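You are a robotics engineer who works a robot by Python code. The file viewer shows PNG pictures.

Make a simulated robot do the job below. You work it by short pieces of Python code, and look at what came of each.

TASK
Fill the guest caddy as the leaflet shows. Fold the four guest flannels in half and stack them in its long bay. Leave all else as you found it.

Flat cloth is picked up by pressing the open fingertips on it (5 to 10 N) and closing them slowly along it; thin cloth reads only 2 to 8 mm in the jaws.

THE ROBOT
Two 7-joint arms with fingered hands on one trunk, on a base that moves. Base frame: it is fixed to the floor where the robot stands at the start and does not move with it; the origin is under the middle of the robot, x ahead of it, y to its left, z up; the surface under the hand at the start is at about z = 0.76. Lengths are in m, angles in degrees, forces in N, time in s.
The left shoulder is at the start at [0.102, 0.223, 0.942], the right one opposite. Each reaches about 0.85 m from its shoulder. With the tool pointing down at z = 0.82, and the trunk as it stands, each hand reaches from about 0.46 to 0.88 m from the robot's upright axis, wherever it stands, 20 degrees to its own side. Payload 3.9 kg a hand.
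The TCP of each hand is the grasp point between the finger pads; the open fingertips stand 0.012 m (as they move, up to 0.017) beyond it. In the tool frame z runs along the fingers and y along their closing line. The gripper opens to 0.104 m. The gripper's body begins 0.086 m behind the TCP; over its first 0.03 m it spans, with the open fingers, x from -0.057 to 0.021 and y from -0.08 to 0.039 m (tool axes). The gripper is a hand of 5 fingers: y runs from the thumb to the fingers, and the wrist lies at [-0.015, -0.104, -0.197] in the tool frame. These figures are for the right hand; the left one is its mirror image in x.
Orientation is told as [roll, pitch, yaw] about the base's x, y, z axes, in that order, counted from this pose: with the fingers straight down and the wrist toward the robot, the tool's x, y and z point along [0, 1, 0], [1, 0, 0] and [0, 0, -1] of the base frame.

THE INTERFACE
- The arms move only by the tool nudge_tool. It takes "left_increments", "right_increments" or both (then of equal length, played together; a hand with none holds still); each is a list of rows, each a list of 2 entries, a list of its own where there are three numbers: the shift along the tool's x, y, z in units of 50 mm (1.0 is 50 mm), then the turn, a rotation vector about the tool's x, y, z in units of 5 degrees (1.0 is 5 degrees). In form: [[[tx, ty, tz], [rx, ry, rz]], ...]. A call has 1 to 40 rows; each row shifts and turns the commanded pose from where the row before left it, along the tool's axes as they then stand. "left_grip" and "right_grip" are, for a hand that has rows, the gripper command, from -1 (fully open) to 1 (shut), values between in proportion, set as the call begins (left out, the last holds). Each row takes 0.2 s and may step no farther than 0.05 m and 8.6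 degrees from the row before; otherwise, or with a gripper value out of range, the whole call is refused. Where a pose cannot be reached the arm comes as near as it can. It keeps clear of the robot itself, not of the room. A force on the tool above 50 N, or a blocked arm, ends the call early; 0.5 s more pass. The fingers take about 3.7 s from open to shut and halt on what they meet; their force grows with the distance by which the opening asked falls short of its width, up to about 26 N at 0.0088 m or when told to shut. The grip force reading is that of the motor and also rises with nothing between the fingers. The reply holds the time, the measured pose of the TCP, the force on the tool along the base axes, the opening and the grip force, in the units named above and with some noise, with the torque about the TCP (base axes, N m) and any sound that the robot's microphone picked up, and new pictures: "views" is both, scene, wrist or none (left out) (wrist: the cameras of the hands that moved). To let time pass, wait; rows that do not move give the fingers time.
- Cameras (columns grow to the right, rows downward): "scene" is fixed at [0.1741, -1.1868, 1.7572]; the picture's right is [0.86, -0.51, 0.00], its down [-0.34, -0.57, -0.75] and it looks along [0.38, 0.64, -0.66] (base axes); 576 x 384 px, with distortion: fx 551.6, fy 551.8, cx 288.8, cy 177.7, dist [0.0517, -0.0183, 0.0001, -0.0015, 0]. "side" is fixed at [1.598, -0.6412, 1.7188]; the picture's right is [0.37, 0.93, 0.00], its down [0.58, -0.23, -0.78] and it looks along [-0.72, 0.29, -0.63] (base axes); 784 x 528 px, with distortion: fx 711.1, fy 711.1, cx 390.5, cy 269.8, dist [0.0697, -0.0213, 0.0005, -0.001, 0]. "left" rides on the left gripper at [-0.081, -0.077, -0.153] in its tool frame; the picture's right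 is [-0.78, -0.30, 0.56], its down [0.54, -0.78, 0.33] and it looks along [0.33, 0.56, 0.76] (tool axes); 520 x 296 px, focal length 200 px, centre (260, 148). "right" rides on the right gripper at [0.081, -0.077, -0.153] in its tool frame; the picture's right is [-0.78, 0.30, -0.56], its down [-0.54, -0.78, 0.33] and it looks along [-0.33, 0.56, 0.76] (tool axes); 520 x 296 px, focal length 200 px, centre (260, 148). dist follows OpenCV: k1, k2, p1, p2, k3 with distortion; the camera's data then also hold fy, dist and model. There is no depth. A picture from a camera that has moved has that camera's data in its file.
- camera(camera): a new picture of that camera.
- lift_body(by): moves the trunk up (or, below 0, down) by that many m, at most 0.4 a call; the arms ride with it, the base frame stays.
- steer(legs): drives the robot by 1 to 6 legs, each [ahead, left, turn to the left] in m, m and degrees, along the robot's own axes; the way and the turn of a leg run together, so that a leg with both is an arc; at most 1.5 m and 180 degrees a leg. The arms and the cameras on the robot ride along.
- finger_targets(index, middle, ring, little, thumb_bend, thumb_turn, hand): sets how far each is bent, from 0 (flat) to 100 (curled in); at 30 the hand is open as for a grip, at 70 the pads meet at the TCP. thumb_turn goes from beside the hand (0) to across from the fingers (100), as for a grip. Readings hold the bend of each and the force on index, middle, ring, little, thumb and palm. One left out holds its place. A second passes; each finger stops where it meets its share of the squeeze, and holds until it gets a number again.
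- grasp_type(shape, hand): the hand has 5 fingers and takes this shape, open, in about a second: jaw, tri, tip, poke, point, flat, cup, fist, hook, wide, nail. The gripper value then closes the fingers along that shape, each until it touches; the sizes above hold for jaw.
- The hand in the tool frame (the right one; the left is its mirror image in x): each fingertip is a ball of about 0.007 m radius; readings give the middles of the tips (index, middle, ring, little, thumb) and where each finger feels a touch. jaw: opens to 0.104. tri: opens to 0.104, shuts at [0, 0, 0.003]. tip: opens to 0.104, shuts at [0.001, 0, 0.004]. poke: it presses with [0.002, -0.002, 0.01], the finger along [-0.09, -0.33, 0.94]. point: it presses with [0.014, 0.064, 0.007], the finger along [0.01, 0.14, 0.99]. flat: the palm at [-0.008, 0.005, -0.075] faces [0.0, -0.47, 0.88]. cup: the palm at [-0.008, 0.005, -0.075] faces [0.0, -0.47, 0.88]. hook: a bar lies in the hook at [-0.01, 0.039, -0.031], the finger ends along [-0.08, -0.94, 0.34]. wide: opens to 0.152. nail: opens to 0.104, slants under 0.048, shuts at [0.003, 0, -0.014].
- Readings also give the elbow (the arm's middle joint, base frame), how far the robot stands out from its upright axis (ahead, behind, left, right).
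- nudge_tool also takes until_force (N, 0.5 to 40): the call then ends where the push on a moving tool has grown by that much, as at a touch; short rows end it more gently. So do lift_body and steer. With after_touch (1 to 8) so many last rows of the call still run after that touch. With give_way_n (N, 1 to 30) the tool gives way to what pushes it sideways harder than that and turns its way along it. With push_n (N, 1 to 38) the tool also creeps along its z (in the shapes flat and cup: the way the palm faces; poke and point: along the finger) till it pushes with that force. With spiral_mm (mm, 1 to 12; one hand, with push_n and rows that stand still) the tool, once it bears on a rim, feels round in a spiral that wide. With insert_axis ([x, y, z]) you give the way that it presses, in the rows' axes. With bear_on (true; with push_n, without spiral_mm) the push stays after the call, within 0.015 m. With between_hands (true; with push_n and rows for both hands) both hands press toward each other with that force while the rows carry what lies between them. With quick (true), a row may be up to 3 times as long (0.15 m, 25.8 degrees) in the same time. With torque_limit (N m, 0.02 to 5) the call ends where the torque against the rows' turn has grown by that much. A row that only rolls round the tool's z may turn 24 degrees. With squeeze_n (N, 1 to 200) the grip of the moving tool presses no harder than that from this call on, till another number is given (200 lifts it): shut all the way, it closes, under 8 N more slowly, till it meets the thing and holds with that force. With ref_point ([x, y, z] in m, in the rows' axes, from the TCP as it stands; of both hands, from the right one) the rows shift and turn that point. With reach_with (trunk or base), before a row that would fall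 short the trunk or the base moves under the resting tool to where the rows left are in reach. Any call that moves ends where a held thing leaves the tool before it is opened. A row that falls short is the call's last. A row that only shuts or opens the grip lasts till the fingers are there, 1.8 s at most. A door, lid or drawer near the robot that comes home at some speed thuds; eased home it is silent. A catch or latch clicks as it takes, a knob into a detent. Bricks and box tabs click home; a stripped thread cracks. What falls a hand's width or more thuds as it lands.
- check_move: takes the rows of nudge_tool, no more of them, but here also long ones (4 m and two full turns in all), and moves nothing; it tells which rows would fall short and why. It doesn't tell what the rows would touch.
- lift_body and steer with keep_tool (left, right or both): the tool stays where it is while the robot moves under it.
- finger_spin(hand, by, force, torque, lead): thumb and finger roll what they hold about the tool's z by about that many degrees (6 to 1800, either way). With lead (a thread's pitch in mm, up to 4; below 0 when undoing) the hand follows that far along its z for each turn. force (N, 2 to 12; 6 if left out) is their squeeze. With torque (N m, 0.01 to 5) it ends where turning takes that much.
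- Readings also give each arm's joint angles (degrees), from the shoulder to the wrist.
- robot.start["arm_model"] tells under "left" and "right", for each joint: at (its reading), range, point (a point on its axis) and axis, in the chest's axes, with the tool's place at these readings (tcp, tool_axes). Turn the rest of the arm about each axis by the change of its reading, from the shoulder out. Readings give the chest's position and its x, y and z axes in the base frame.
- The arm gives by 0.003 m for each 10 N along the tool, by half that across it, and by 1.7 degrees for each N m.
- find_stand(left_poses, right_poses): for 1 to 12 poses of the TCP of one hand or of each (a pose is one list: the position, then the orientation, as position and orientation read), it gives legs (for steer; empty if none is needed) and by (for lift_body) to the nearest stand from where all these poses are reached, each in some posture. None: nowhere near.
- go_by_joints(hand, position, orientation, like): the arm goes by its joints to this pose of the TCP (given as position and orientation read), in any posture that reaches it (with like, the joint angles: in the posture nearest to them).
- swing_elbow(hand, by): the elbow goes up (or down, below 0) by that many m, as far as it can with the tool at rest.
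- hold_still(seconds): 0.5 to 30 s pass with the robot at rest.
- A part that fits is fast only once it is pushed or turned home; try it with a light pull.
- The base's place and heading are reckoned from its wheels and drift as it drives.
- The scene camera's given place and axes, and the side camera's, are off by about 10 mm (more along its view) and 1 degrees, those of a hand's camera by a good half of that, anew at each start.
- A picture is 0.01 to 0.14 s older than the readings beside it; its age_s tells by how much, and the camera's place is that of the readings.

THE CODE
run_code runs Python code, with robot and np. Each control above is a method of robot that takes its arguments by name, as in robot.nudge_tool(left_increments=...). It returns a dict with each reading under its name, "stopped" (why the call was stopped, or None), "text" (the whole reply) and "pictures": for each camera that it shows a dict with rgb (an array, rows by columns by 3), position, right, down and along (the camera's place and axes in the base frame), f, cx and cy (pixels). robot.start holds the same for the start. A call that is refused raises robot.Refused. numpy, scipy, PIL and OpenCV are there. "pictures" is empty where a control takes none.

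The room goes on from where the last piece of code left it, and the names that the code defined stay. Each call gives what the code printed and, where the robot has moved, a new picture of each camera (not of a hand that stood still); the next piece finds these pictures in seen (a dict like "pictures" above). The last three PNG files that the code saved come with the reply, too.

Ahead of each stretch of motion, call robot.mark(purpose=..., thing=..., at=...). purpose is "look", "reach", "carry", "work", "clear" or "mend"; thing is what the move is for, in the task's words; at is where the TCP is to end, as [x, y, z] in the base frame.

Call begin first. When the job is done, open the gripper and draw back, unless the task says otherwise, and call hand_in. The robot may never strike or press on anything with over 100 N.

Request:
begin()

```text
The code runs in /workdir/runs/start0.
clock: 0.0
left_position: [0.5014, -0.0512, 0.9909]
left_orientation: [0.0, 0.1, 0.0]
left_contact_force: [0.0, 0.0, 0.0]
left_torque: [0.0, 0.0, 0.0]
left_opening: 0.1036
left_finger_force: 0.0
left_shape: jaw
left_bend: [30.0, 30.0, 30.0, 30.0, 30.0, 97.0]
left_finger forces: [0.0, 0.0, 0.0, 0.0, 0.0, 0.1]
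left_fingertips: [[-0.0053, 0.0579, 0.0021], [0.0111, 0.0592, 0.0038], [0.0283, 0.0593, 0.0002], [0.0429, 0.0576, -0.0193], [-0.0007, -0.0591, 0.0014]]
left_joint angles: [142.8, 10.2, -82.1, 93.5, 87.1, -97.4, 82.9]
left_elbow: [0.372, 0.261, 1.125]
right_position: [0.458, -0.419, 0.9015]
right_orientation: [0.1, 0.1, -0.1]
right_contact_force: [0.0, 0.0, 0.0]
right_torque: [0.0, 0.0, 0.0]
right_opening: 0.1036
right_finger_force: 0.0
right_shape: jaw
right_bend: [30.0, 30.0, 30.0, 30.0, 30.0, 97.0]
right_finger forces: [0.0, 0.0, 0.0, 0.1, 0.0, 0.0]
right_fingertips: [[0.0054, 0.0579, 0.003], [-0.0109, 0.059, 0.0039], [-0.0282, 0.0593, -0.0003], [-0.0435, 0.0567, -0.0183], [-0.0006, -0.0594, 0.0021]]
right_joint angles: [51.6, 80.7, 6.6, 117.5, 82.6, -96.1, 26.2]
right_elbow: [0.146, -0.547, 0.91]
trunk travel left (down, up): [-0.084, 0.307]
robot x, y, heading: [-0.0011, -0.0016, 0.2]
stands out: [0.58, 0.45, 0.32, 0.62]
chest position: [0.0669, -0.002, 0.9541]
chest axes: [[0.9446, 0.0007, -0.3283], [0.0, 1.0, 0.0021], [0.3283, -0.002, 0.9446]]
at 0 s; pictures: scene, right, left, side
```

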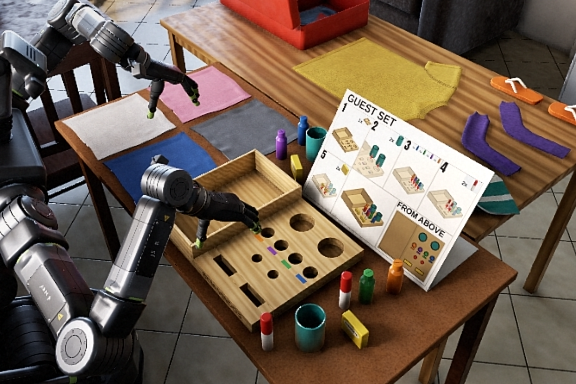

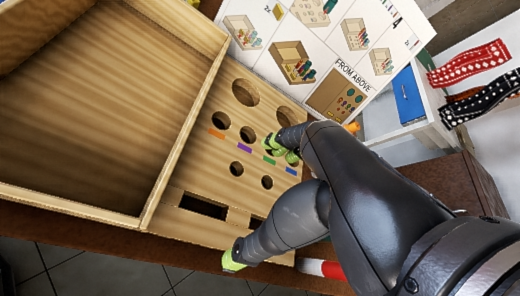

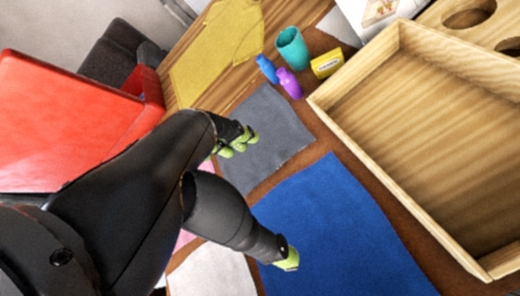

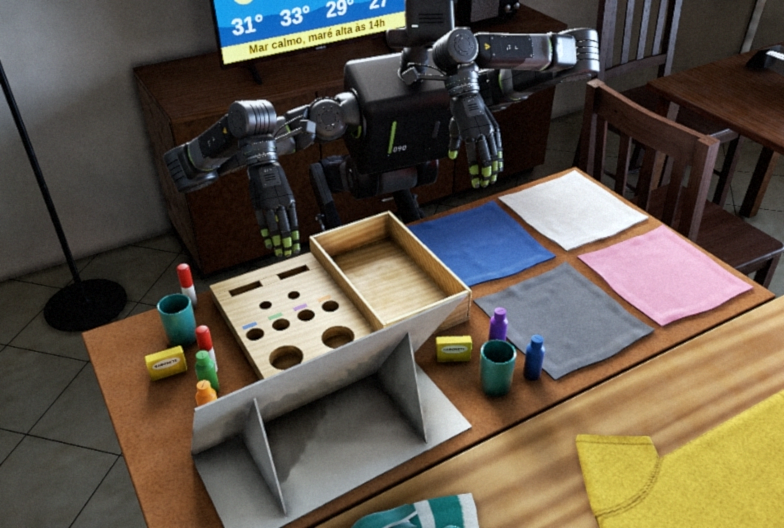

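```python
from PIL import Image
import cv2, os
print(os.getcwd())
print(robot.start.keys())
P=robot.start['pictures']
for k,v in P.items():
    print(k,{a:(b if a!='rgb' else b.shape) for a,b in v.items()})
def up(img,box=None,s=3,name='a.png'):
    im=Image.fromarray(img)
    if box: im=im.crop(box)
    im=im.resize((int(im.width*s),int(im.height*s)),Image.LANCZOS)
    im.save(name); return im
up(P['scene']['rgb'],(290,80,510,300),5,'leaf.png')
up(P['right']['rgb'],(200,0,450,140),5,'leaf2.png')
up(P['scene']['rgb'],None,2.5,'scene.png')
print(robot.start['arm_model'])
```

```text
/workdir/runs/start0
dict_keys(['stopped', 'text', 'clock', 'left_position', 'left_orientation', 'left_contact_force', 'left_torque', 'left_opening', 'left_finger_force', 'left_shape', 'left_bend', 'left_finger forces', 'left_fingertips', 'left_joint angles', 'left_elbow', 'right_position', 'right_orientation', 'right_contact_force', 'right_torque', 'right_opening', 'right_finger_force', 'right_shape', 'right_bend', 'right_finger forces', 'right_fingertips', 'right_joint angles', 'right_elbow', 'trunk travel left (down, up)', 'robot x, y, heading', 'stands out', 'chest position', 'chest axes', 'pictures', 'arm_model'])
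scene {'position': array([ 0.1741, -1.1868,  1.7572]), 'right': array([ 0.8601, -0.5101,  0.    ]), 'down': array([-0.3379, -0.5698, -0.7491]), 'along': array([ 0.3821,  0.6443, -0.6624]), 'f': 551.6, 'cx': 288.8, 'cy': 177.7, 'fy': 551.8, 'dist': array([ 0.0517, -0.0183,  0.0001, -0.0015,  0.    ]), 'model': 'radial', 'age_s': 0.109, 'rgb': (384, 576, 3)}
right {'position': array([ 0.3817, -0.3382,  1.054 ]), 'right': array([ 0.2979, -0.7759,  0.556 ]), 'down': array([-0.7773, -0.5353, -0.3306]), 'along': array([ 0.5541, -0.3338, -0.7626]), 'f': 199.7, 'cx': 260.0, 'cy': 148.0, 'age_s': 0.033, 'rgb': (296, 520, 3)}
left {'position': array([ 0.425 , -0.1328,  1.1434]), 'right': array([-0.2962, -0.7767, -0.5559]), 'down': array([-0.7782,  0.5337, -0.3309]), 'along': array([ 0.5537,  0.3345, -0.7625]), 'f': 199.7, 'cx': 260.0, 'cy': 148.0, 'age_s': 0.019, 'rgb': (296, 520, 3)}
side {'position': array([ 1.598 , -0.6412,  1.7188]), 'right': array([0.3738, 0.9275, 0.    ]), 'down': array([ 0.5807, -0.234 , -0.7798]), 'along': array([-0.7232,  0.2915, -0.6261]), 'f': 711.1, 'cx': 390.5, 'cy': 269.8, 'fy': 711.1, 'dist': array([ 0.0697, -0.0213,  0.0005, -0.001 ,  0.    ]), 'model': 'radial', 'age_s': 0.116, 'rgb': (528, 784, 3)}
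{'left': {'at': [142.76, 10.16, -82.12, 93.46, 87.15, -97.38, 82.9], 'range': [[-66.0, 170.0], [-23.0, 147.0], [-147.0, 147.0], [2.0, 144.0], [-164.0, 164.0], [-115.0, 115.0], [-172.0, 172.0]], 'point': [[0.0377, 0.1555, -0.0002], [0.0378, 0.225, -0.0004], [0.0961, 0.2425, 0.0767], [0.2323, 0.2637, 0.2612], [0.2402, 0.1709, 0.2941], [0.2319, -0.0313, 0.3304], [0.2776, -0.0315, 0.2998]], 'axis': [[-0.0007, -1.0, 0.002], [-0.7975, 0.0018, 0.6033], [-0.594, -0.1776, -0.7846], [0.8045, -0.1366, -0.5781], [0.0403, 0.9835, -0.1763], [-0.5519, -0.1251, -0.8245], [-0.8312, 0.003, 0.5559]], 'slides': [False, False, False, False, False, False, False], 'tcp': [0.3955, -0.0471, 0.1786], 'tool_axes': [[0.0016, 1.0, -0.003], [0.9442, -0.0006, 0.3293], [0.3293, -0.0034, -0.9442]]}, 'right': {'at': [51.56, 80.71, 6.62, 117.47, 82.61, -96.09, 26.18], 'range': [[-66.0, 170.0], [-23.0, 147.0], [-147.0, 147.0], [2.0, 144.0], [-164.0, 164.0], [-115.0, 115.0], [-172.0, 172.0]], 'point': [[0.0375, -0.1515, 0.0004], [0.0374, -0.2211, 0.0005], [0.0498, -0.3181, -0.0091], [0.0892, -0.5448, -0.0146], [0.1359, -0.5199, 0.0689], [0.22, -0.4294, 0.2333], [0.2657, -0.4296, 0.2027]], 'axis': [[-0.0007, -1.0, 0.002], [-0.6198, -0.0011, -0.7847], [0.1259, -0.9872, -0.098], [-0.8408, -0.1587, 0.5175], [0.409, 0.4401, 0.7994], [0.2435, -0.8969, 0.3691], [0.8311, -0.0032, -0.5561]], 'slides': [False, False, False, False, False, False, False], 'tcp': [0.3836, -0.4152, 0.0813], 'tool_axes': [[0.002, 1.0, -0.0028], [0.9443, -0.001, 0.329], [0.329, -0.0033, -0.9443]]}}
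at 0 s; pictures: leaf.png, leaf2.png, scene.png
```

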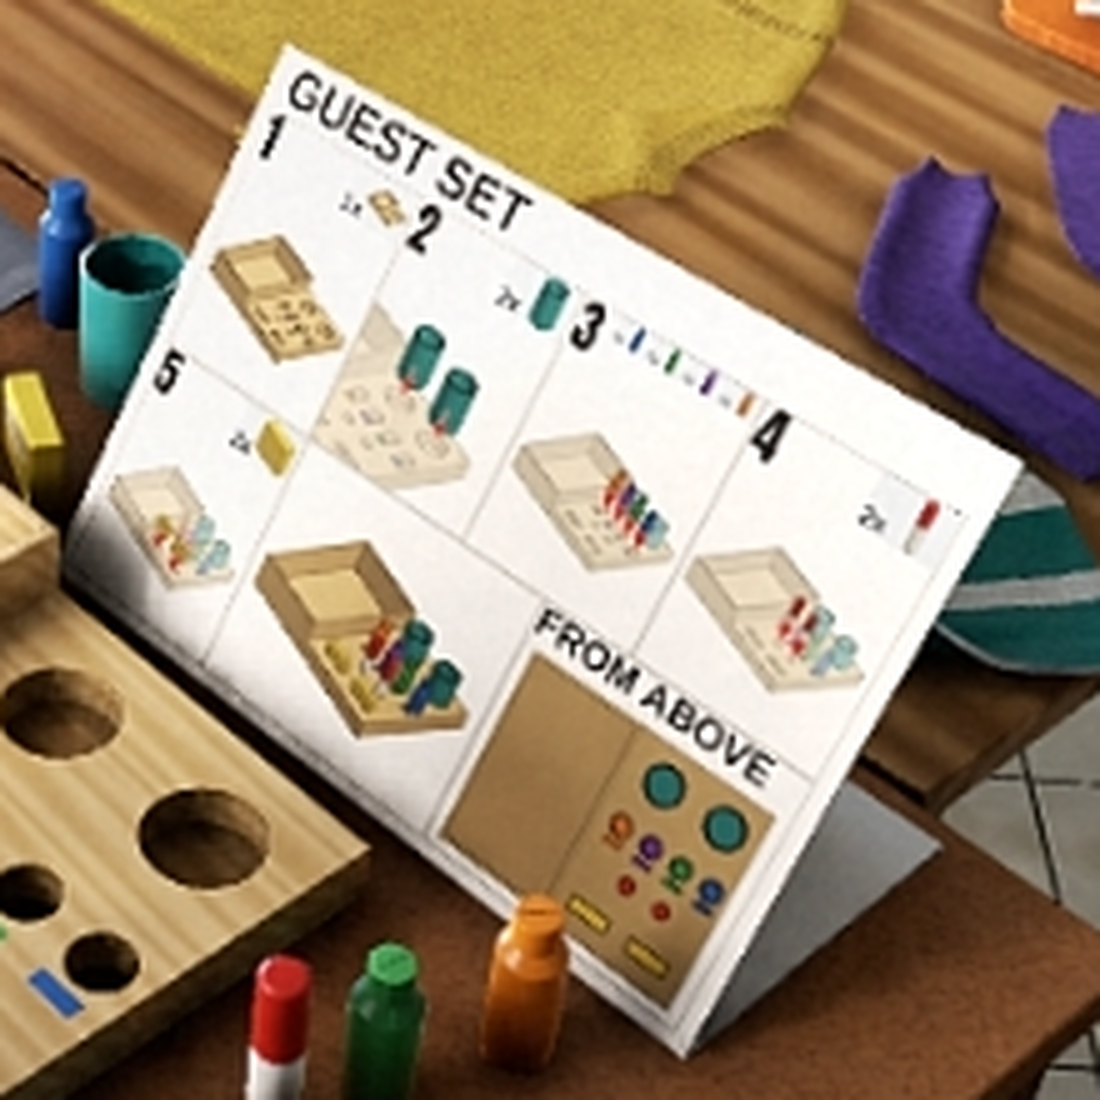

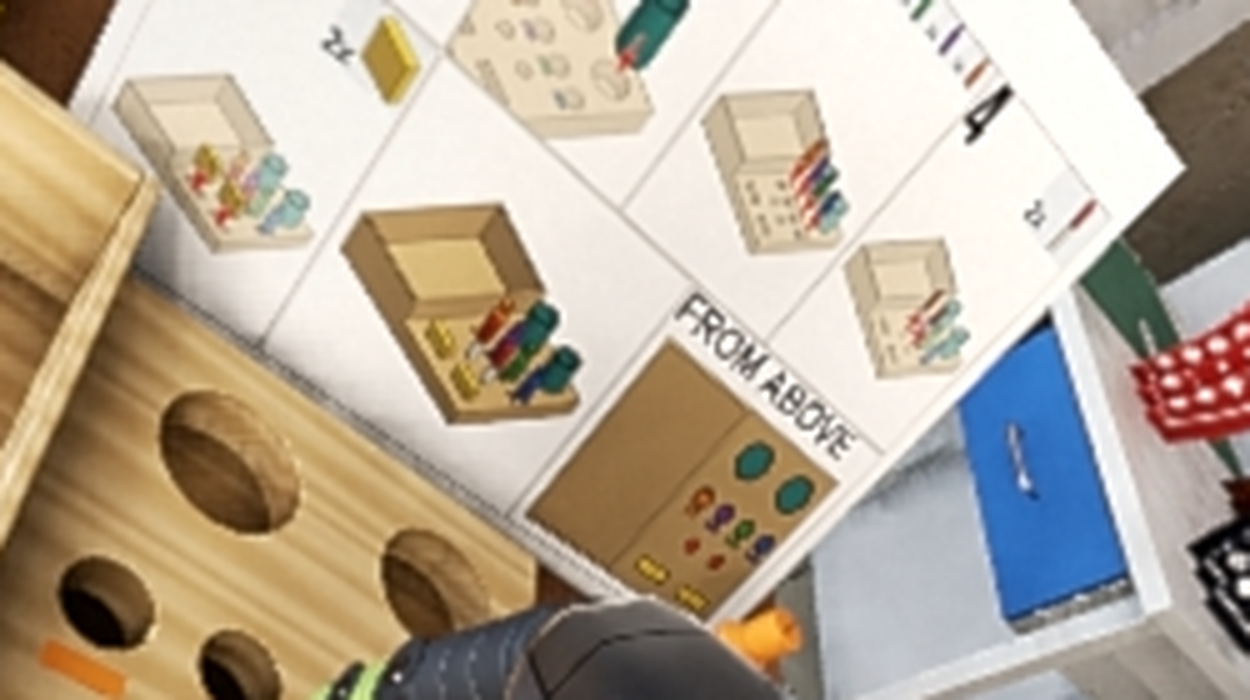

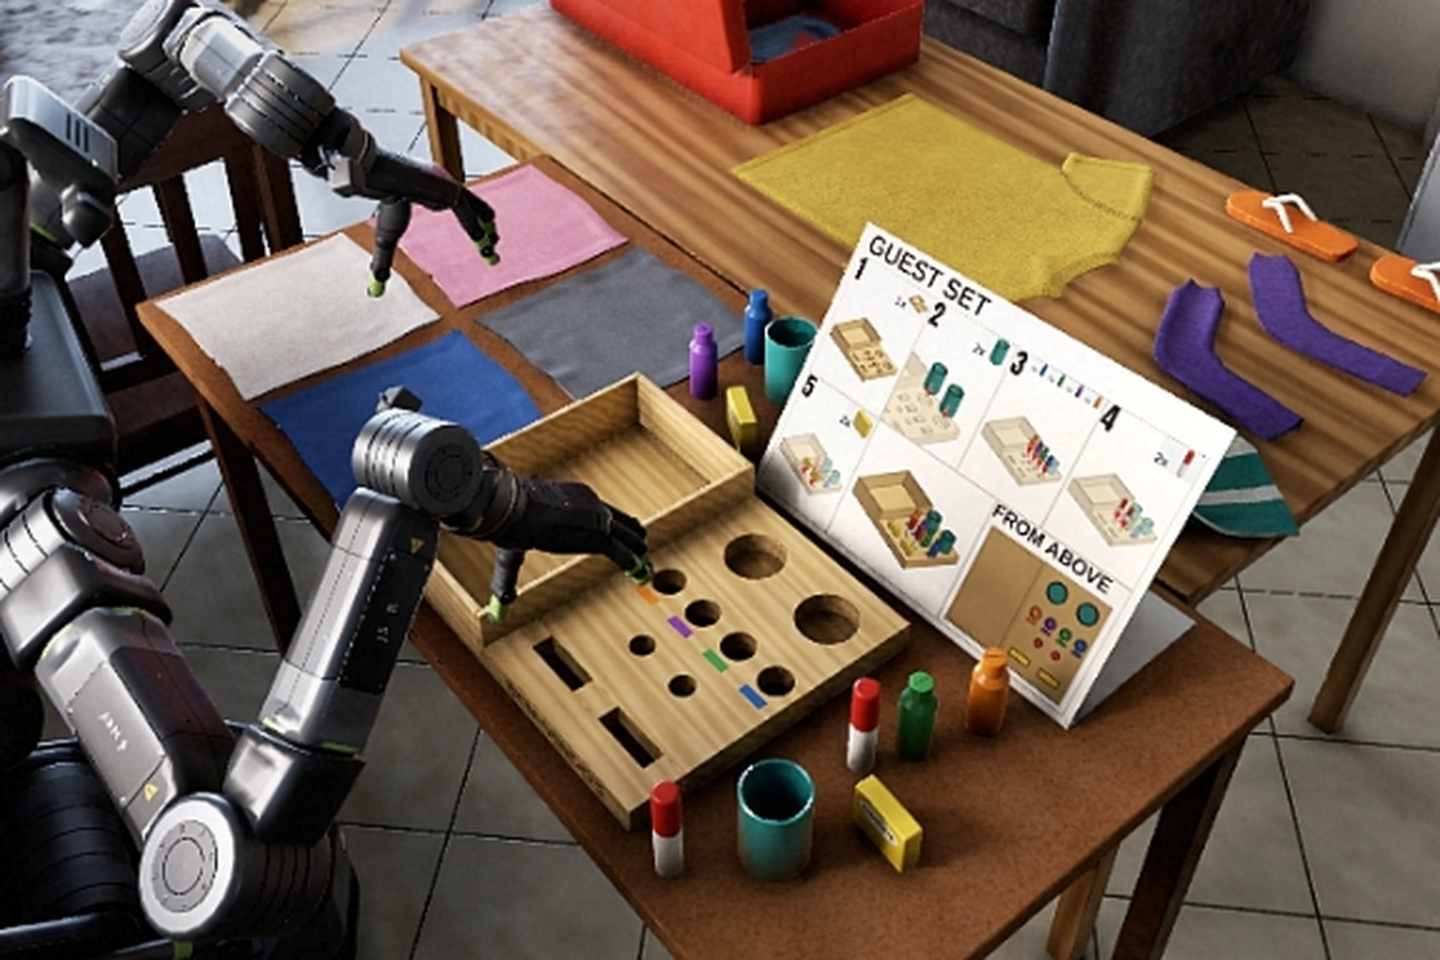

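```python
def grab(cam,n=8):
    acc=None
    for i in range(n):
        r=robot.camera(camera=cam)
        p=r['pictures'][cam]
        acc=p['rgb'].astype(float) if acc is None else acc+p['rgb']
    p=dict(p); p['rgb']=np.clip(acc/n+0.5,0,255).astype(np.uint8)
    return p
S0={c:grab(c) for c in ['scene','side','left','right']}
r=robot.camera(camera='scene'); print(r['text'])
up(S0['side']['rgb'],(60,190,460,450),3.5,'a.png')
up(S0['side']['rgb'],(380,150,784,420),3.5,'b.png')
# rectify leaflet
src=np.float32([[346.8,88.6],[494.6,172.4],[426.8,291.6],[301.5,196]])
dst=np.float32([[0,0],[1400,0],[1400,1000],[0,1000]])
H=cv2.getPerspectiveTransform(src,dst)
Image.fromarray(cv2.warpPerspective(S0['scene']['rgb'],H,(1400,1000),flags=cv2.INTER_LANCZOS4)).save('c.png')
```

```text
taken
at 0 s; pictures: a.png, b.png, c.png
```

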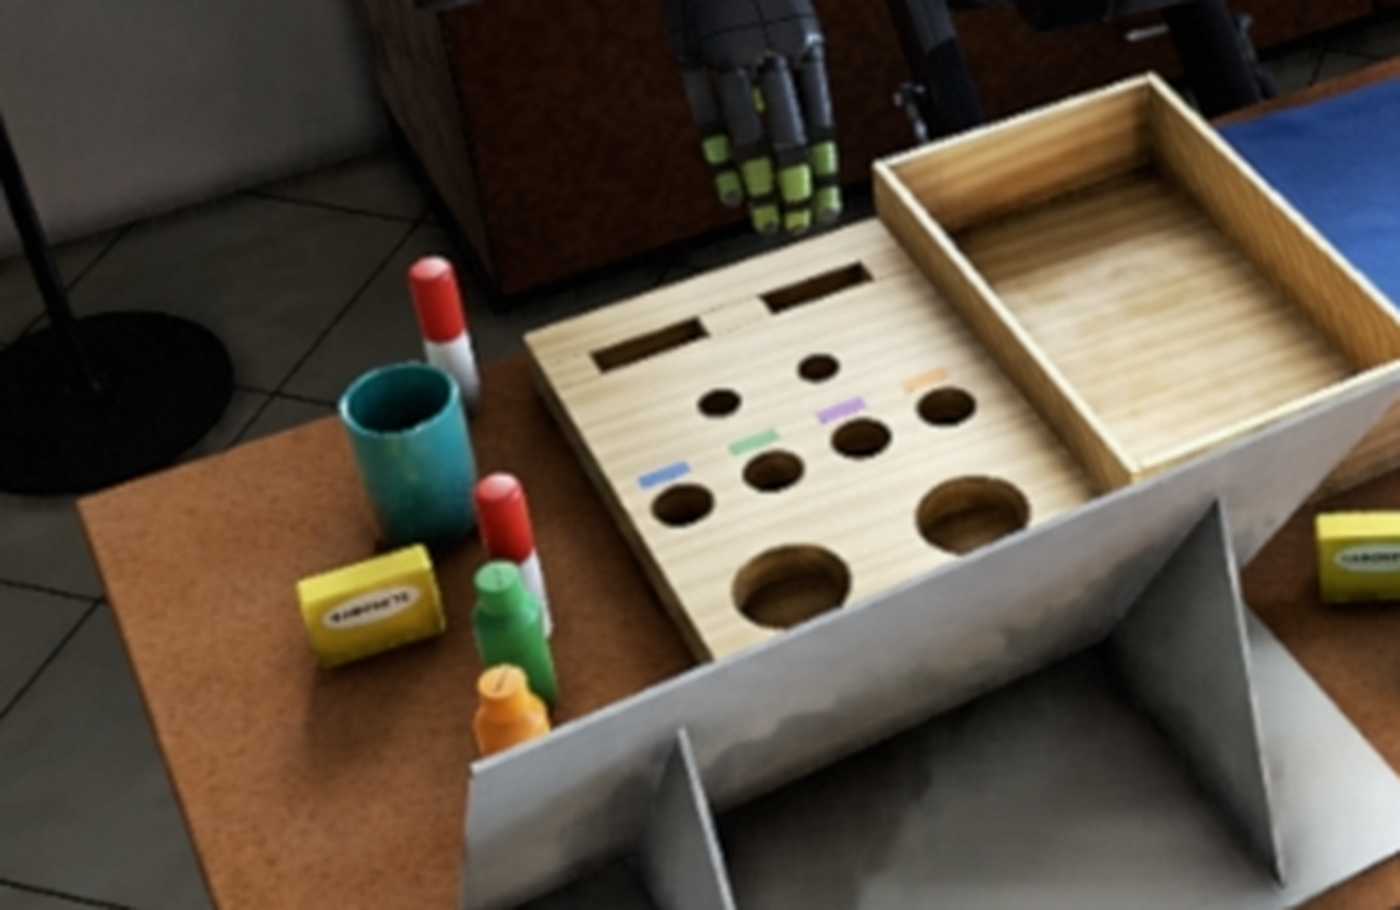

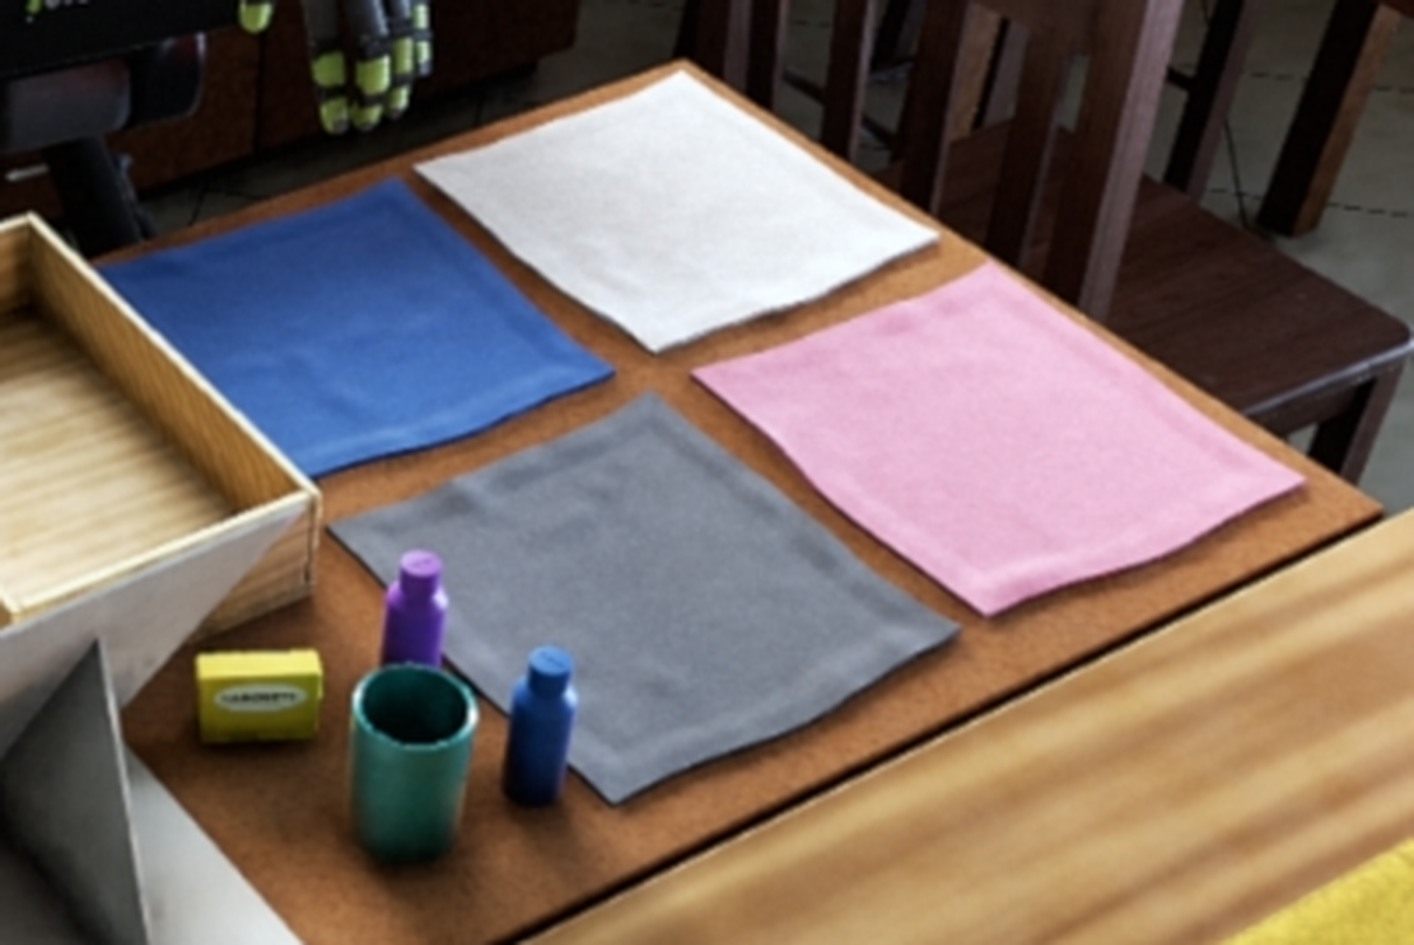

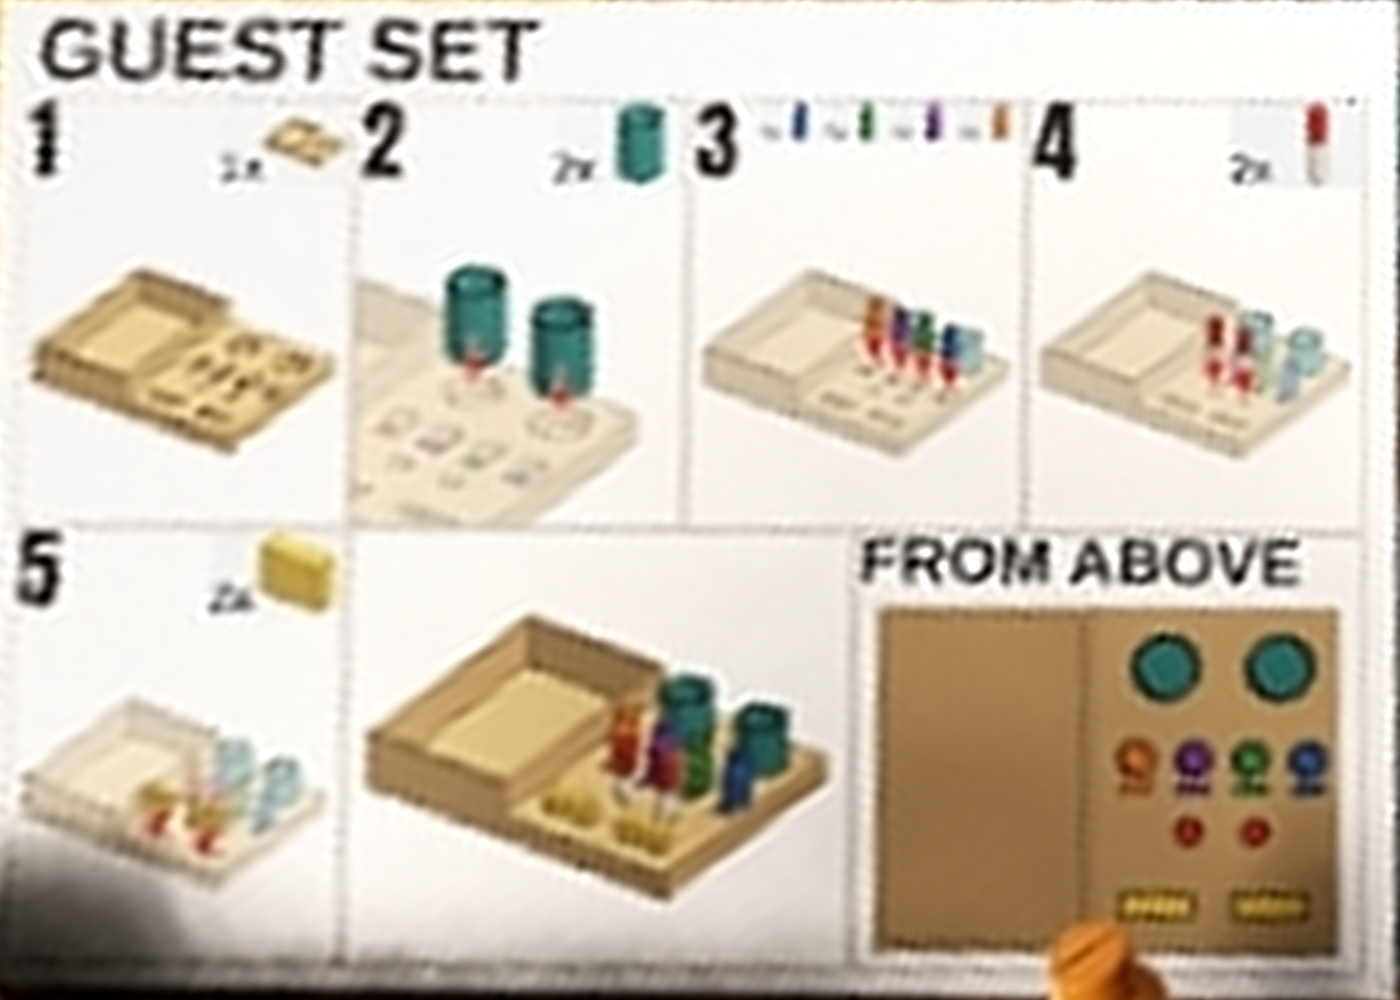

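```python
from PIL import ImageDraw
from scipy.spatial.transform import Rotation as Rot
from scipy.optimize import least_squares
def camR(c): return np.array([c['right'],c['down'],c['along']],float)
def proj(c,X):
    X=np.atleast_2d(np.array(X,float)); Y=(X-c['position'])@camR(c).T
    x=Y[:,0]/Y[:,2]; y=Y[:,1]/Y[:,2]
    if 'dist' in c and c['dist'] is not None:
        k1,k2,p1,p2,k3=c['dist']; r2=x*x+y*y; d=1+k1*r2+k2*r2**2+k3*r2**3
        x,y=x*d+2*p1*x*y+p2*(r2+2*x*x), y*d+p1*(r2+2*y*y)+2*p2*x*y
    return np.c_[c['f']*x+c['cx'],c.get('fy',c['f'])*y+c['cy']]
def ray(c,uv):
    xd=(uv[0]-c['cx'])/c['f']; yd=(uv[1]-c['cy'])/c.get('fy',c['f']); x,y=xd,yd
    if 'dist' in c and c['dist'] is not None:
        k1,k2,p1,p2,k3=c['dist']
        for i in range(10):
            r2=x*x+y*y; d=1+k1*r2+k2*r2**2+k3*r2**3
            x,y=(xd-2*p1*x*y-p2*(r2+2*x*x))/d,(yd-p1*(r2+2*y*y)-2*p2*x*y)/d
    v=np.linalg.solve(camR(c),np.array([x,y,1.])); return v/np.linalg.norm(v)
def onz(c,uv,z):
    v=ray(c,uv); return c['position']+v*(z-c['position'][2])/v[2]
def tri(obs):
    A=np.zeros((3,3));b=np.zeros(3)
    for c,uv in obs:
        v=ray(c,uv); M=np.eye(3)-np.outer(v,v); A+=M; b+=M@c['position']
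    return np.linalg.solve(A,b)
def crop(c,box,s,name,pts=None,tick=10,lines=None,gamma=1.0):
    # pixel coords convention: continuous, pixel (i,j) spans i..i+1
    img=c['rgb'] if isinstance(c,dict) else c
    if gamma!=1: img=(255*(img/255.)**gamma).astype(np.uint8)
    im=Image.fromarray(img).crop(box); im=im.resize((int(im.width*s),int(im.height*s)),Image.BICUBIC)
    d=ImageDraw.Draw(im)
    if tick:
        for u in range((box[0]//tick+1)*tick,box[2],tick):
            d.line([((u-box[0])*s,0),((u-box[0])*s,8)],fill=(255,255,0)); d.text(((u-box[0])*s+2,8),str(u),fill=(255,255,0))
        for v in range((box[1]//tick+1)*tick,box[3],tick):
            d.line([(0,(v-box[1])*s),(8,(v-box[1])*s)],fill=(255,255,0)); d.text((9,(v-box[1])*s-5),str(v),fill=(255,255,0))
    if pts is not None:
        for p in pts:
            x,y=(p[0]-box[0])*s,(p[1]-box[1])*s
            d.line([(x-4,y),(x+4,y)],fill=(255,0,255)); d.line([(x,y-4),(x,y+4)],fill=(255,0,255))
    if lines is not None:
        for L in lines:
            d.line([((p[0]-box[0])*s,(p[1]-box[1])*s) for p in L],fill=(0,255,255))
    if name: im.save(name)
    return im
crop(S0['scene'],(160,130,420,370),5,'a.png',tick=20)
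crop(S0['scene'],(40,40,340,240),4.5,'b.png',tick=20)
crop(S0['right'],(0,0,400,296),3.5,'c.png',tick=20)
```

```text
at 0 s; pictures: a.png, b.png, c.png
```

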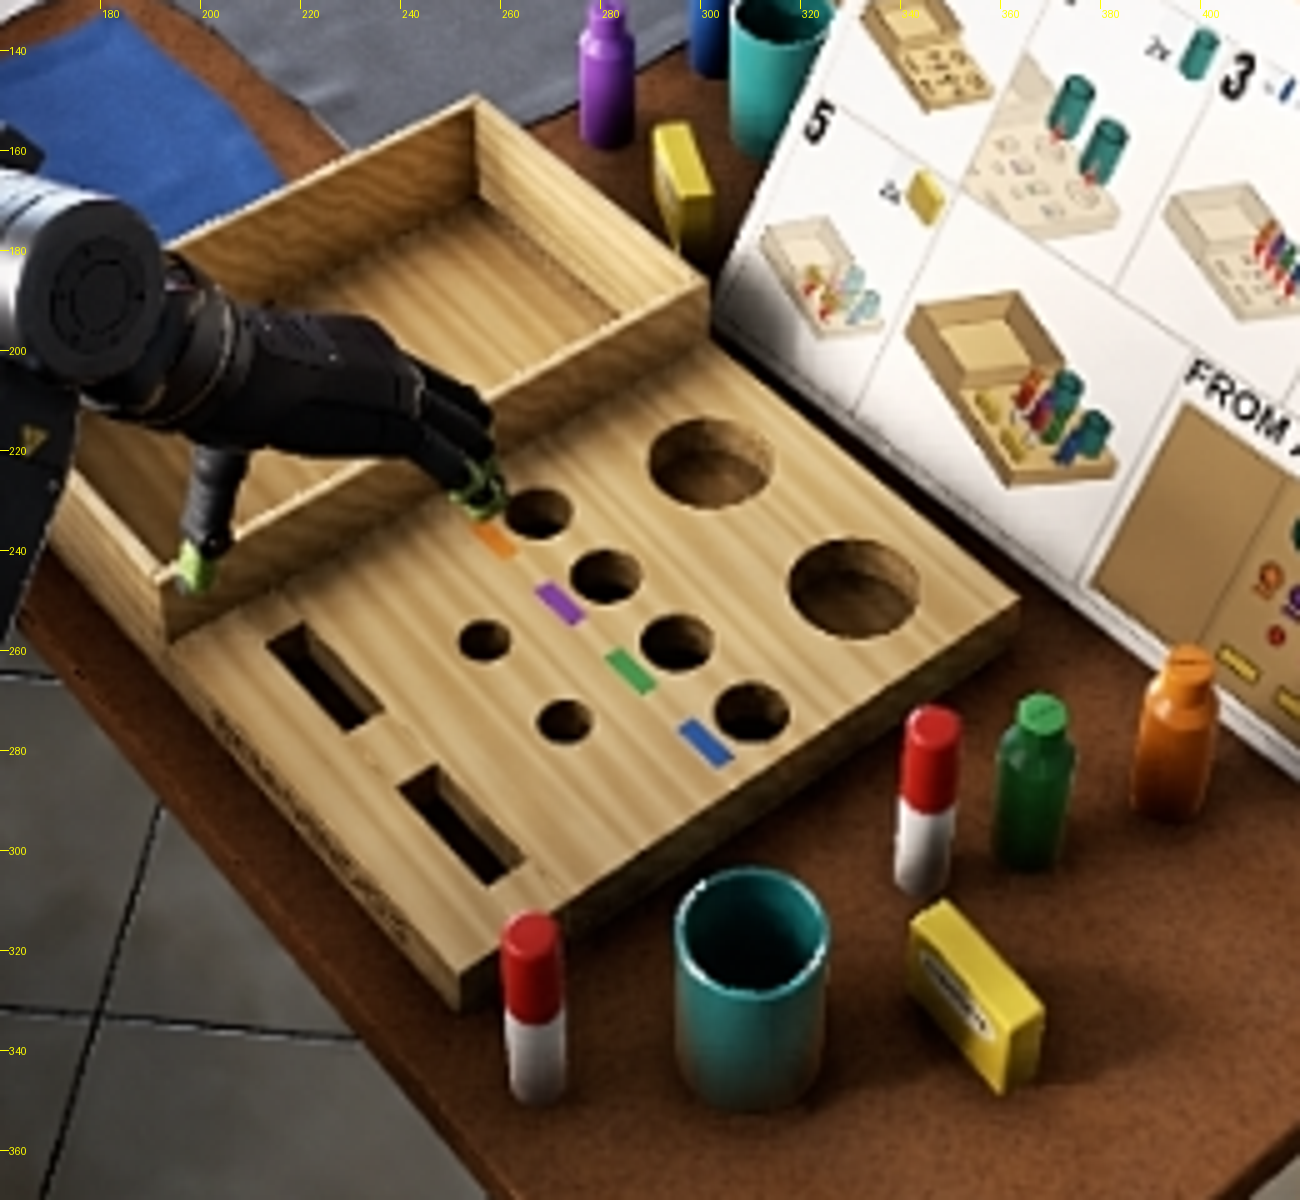

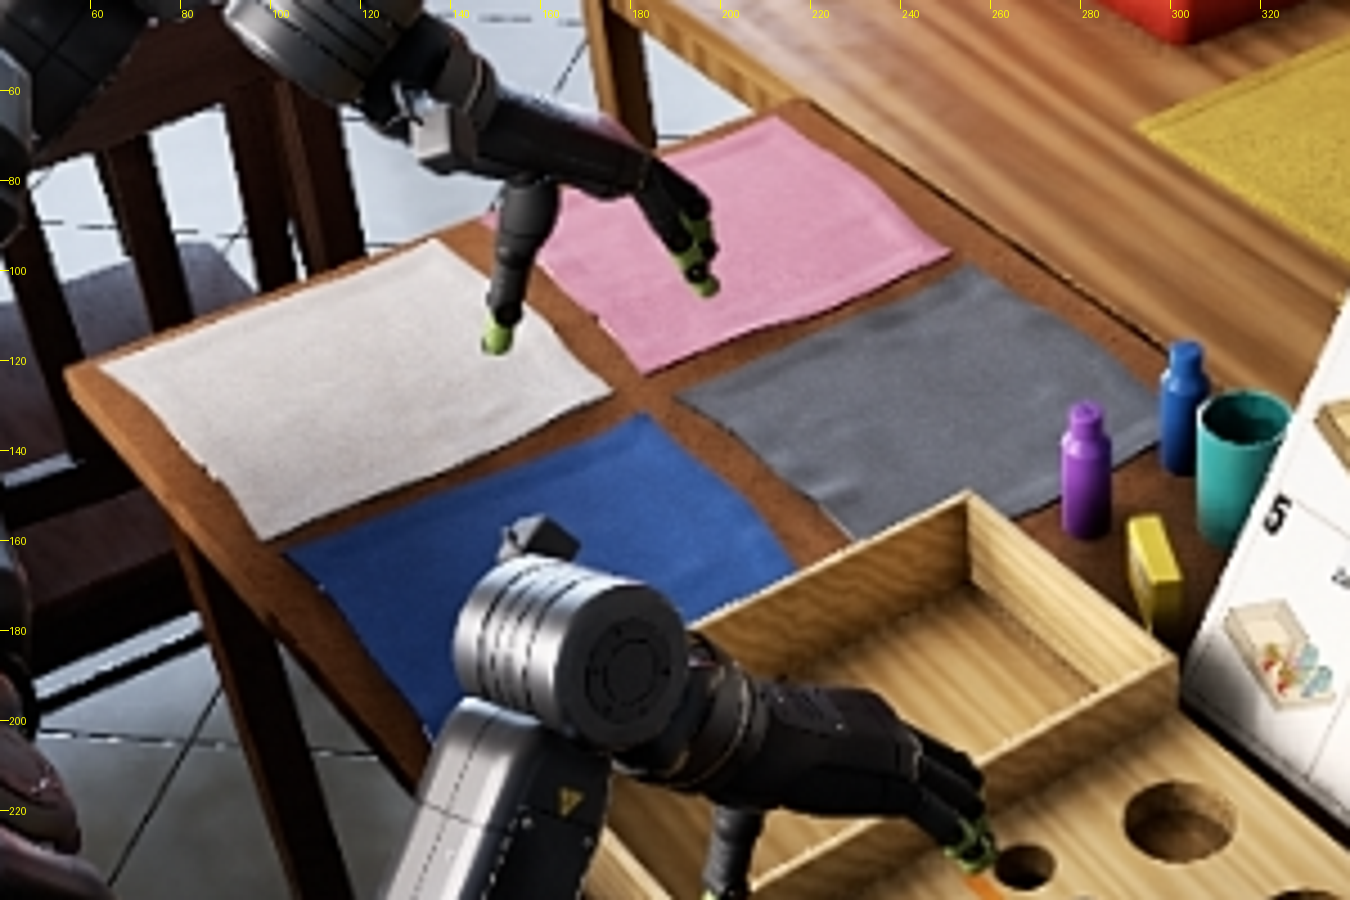

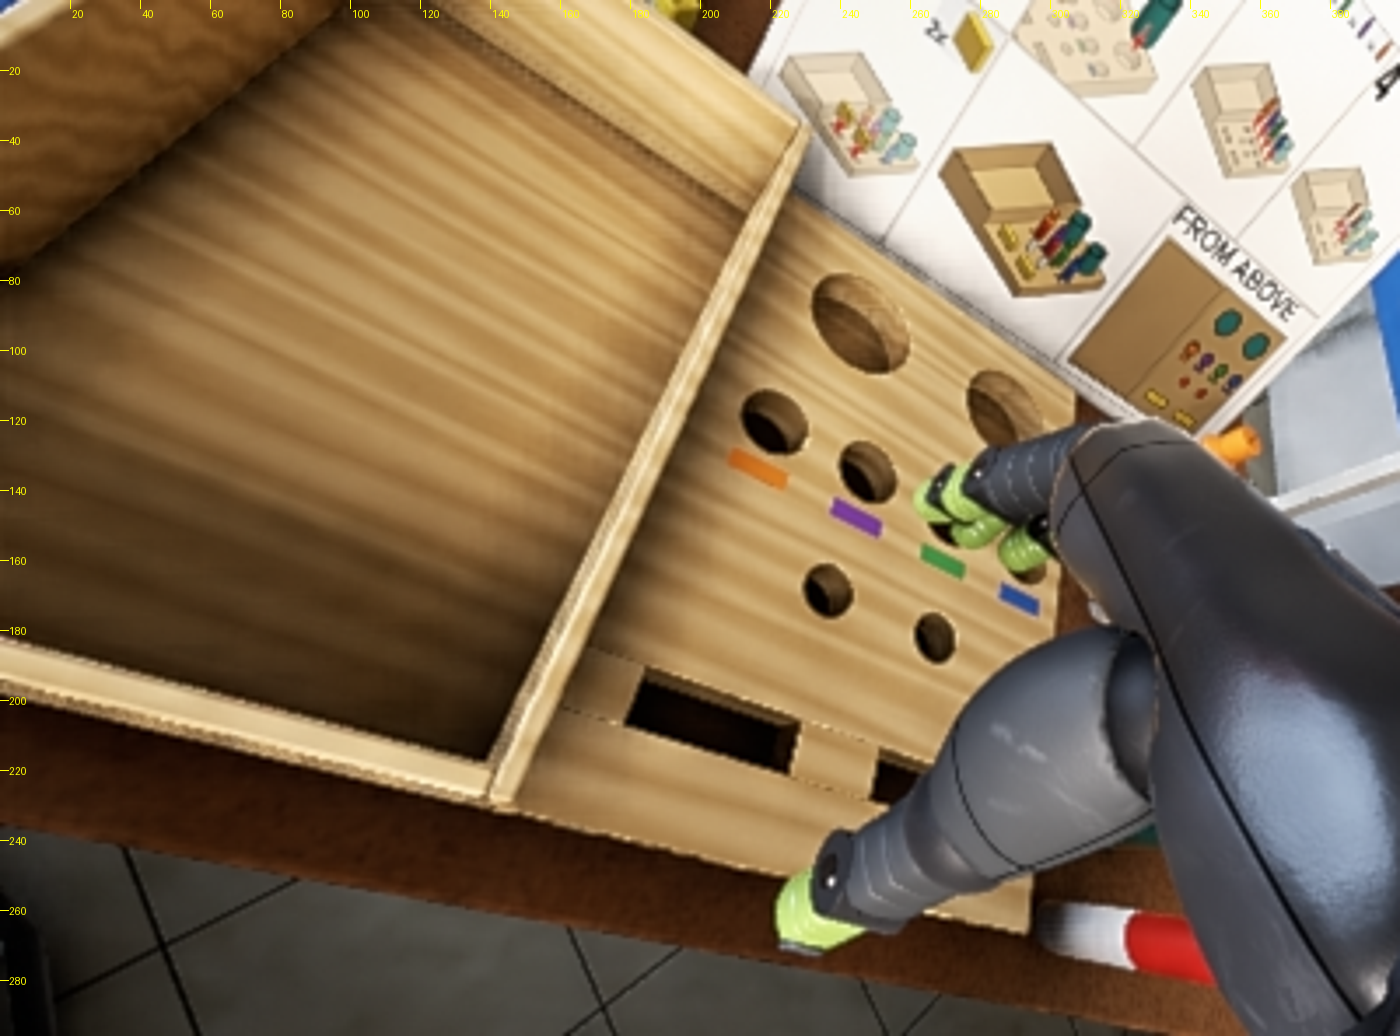

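```python
crop(S0['left'],(150,0,520,296),3.5,'a.png',tick=20)
crop(S0['side'],(130,190,410,430),5,'b.png',tick=20)
crop(S0['side'],(380,140,660,410),5,'c.png',tick=20)
```

```text
at 0 s; pictures: a.png, b.png, c.png
```

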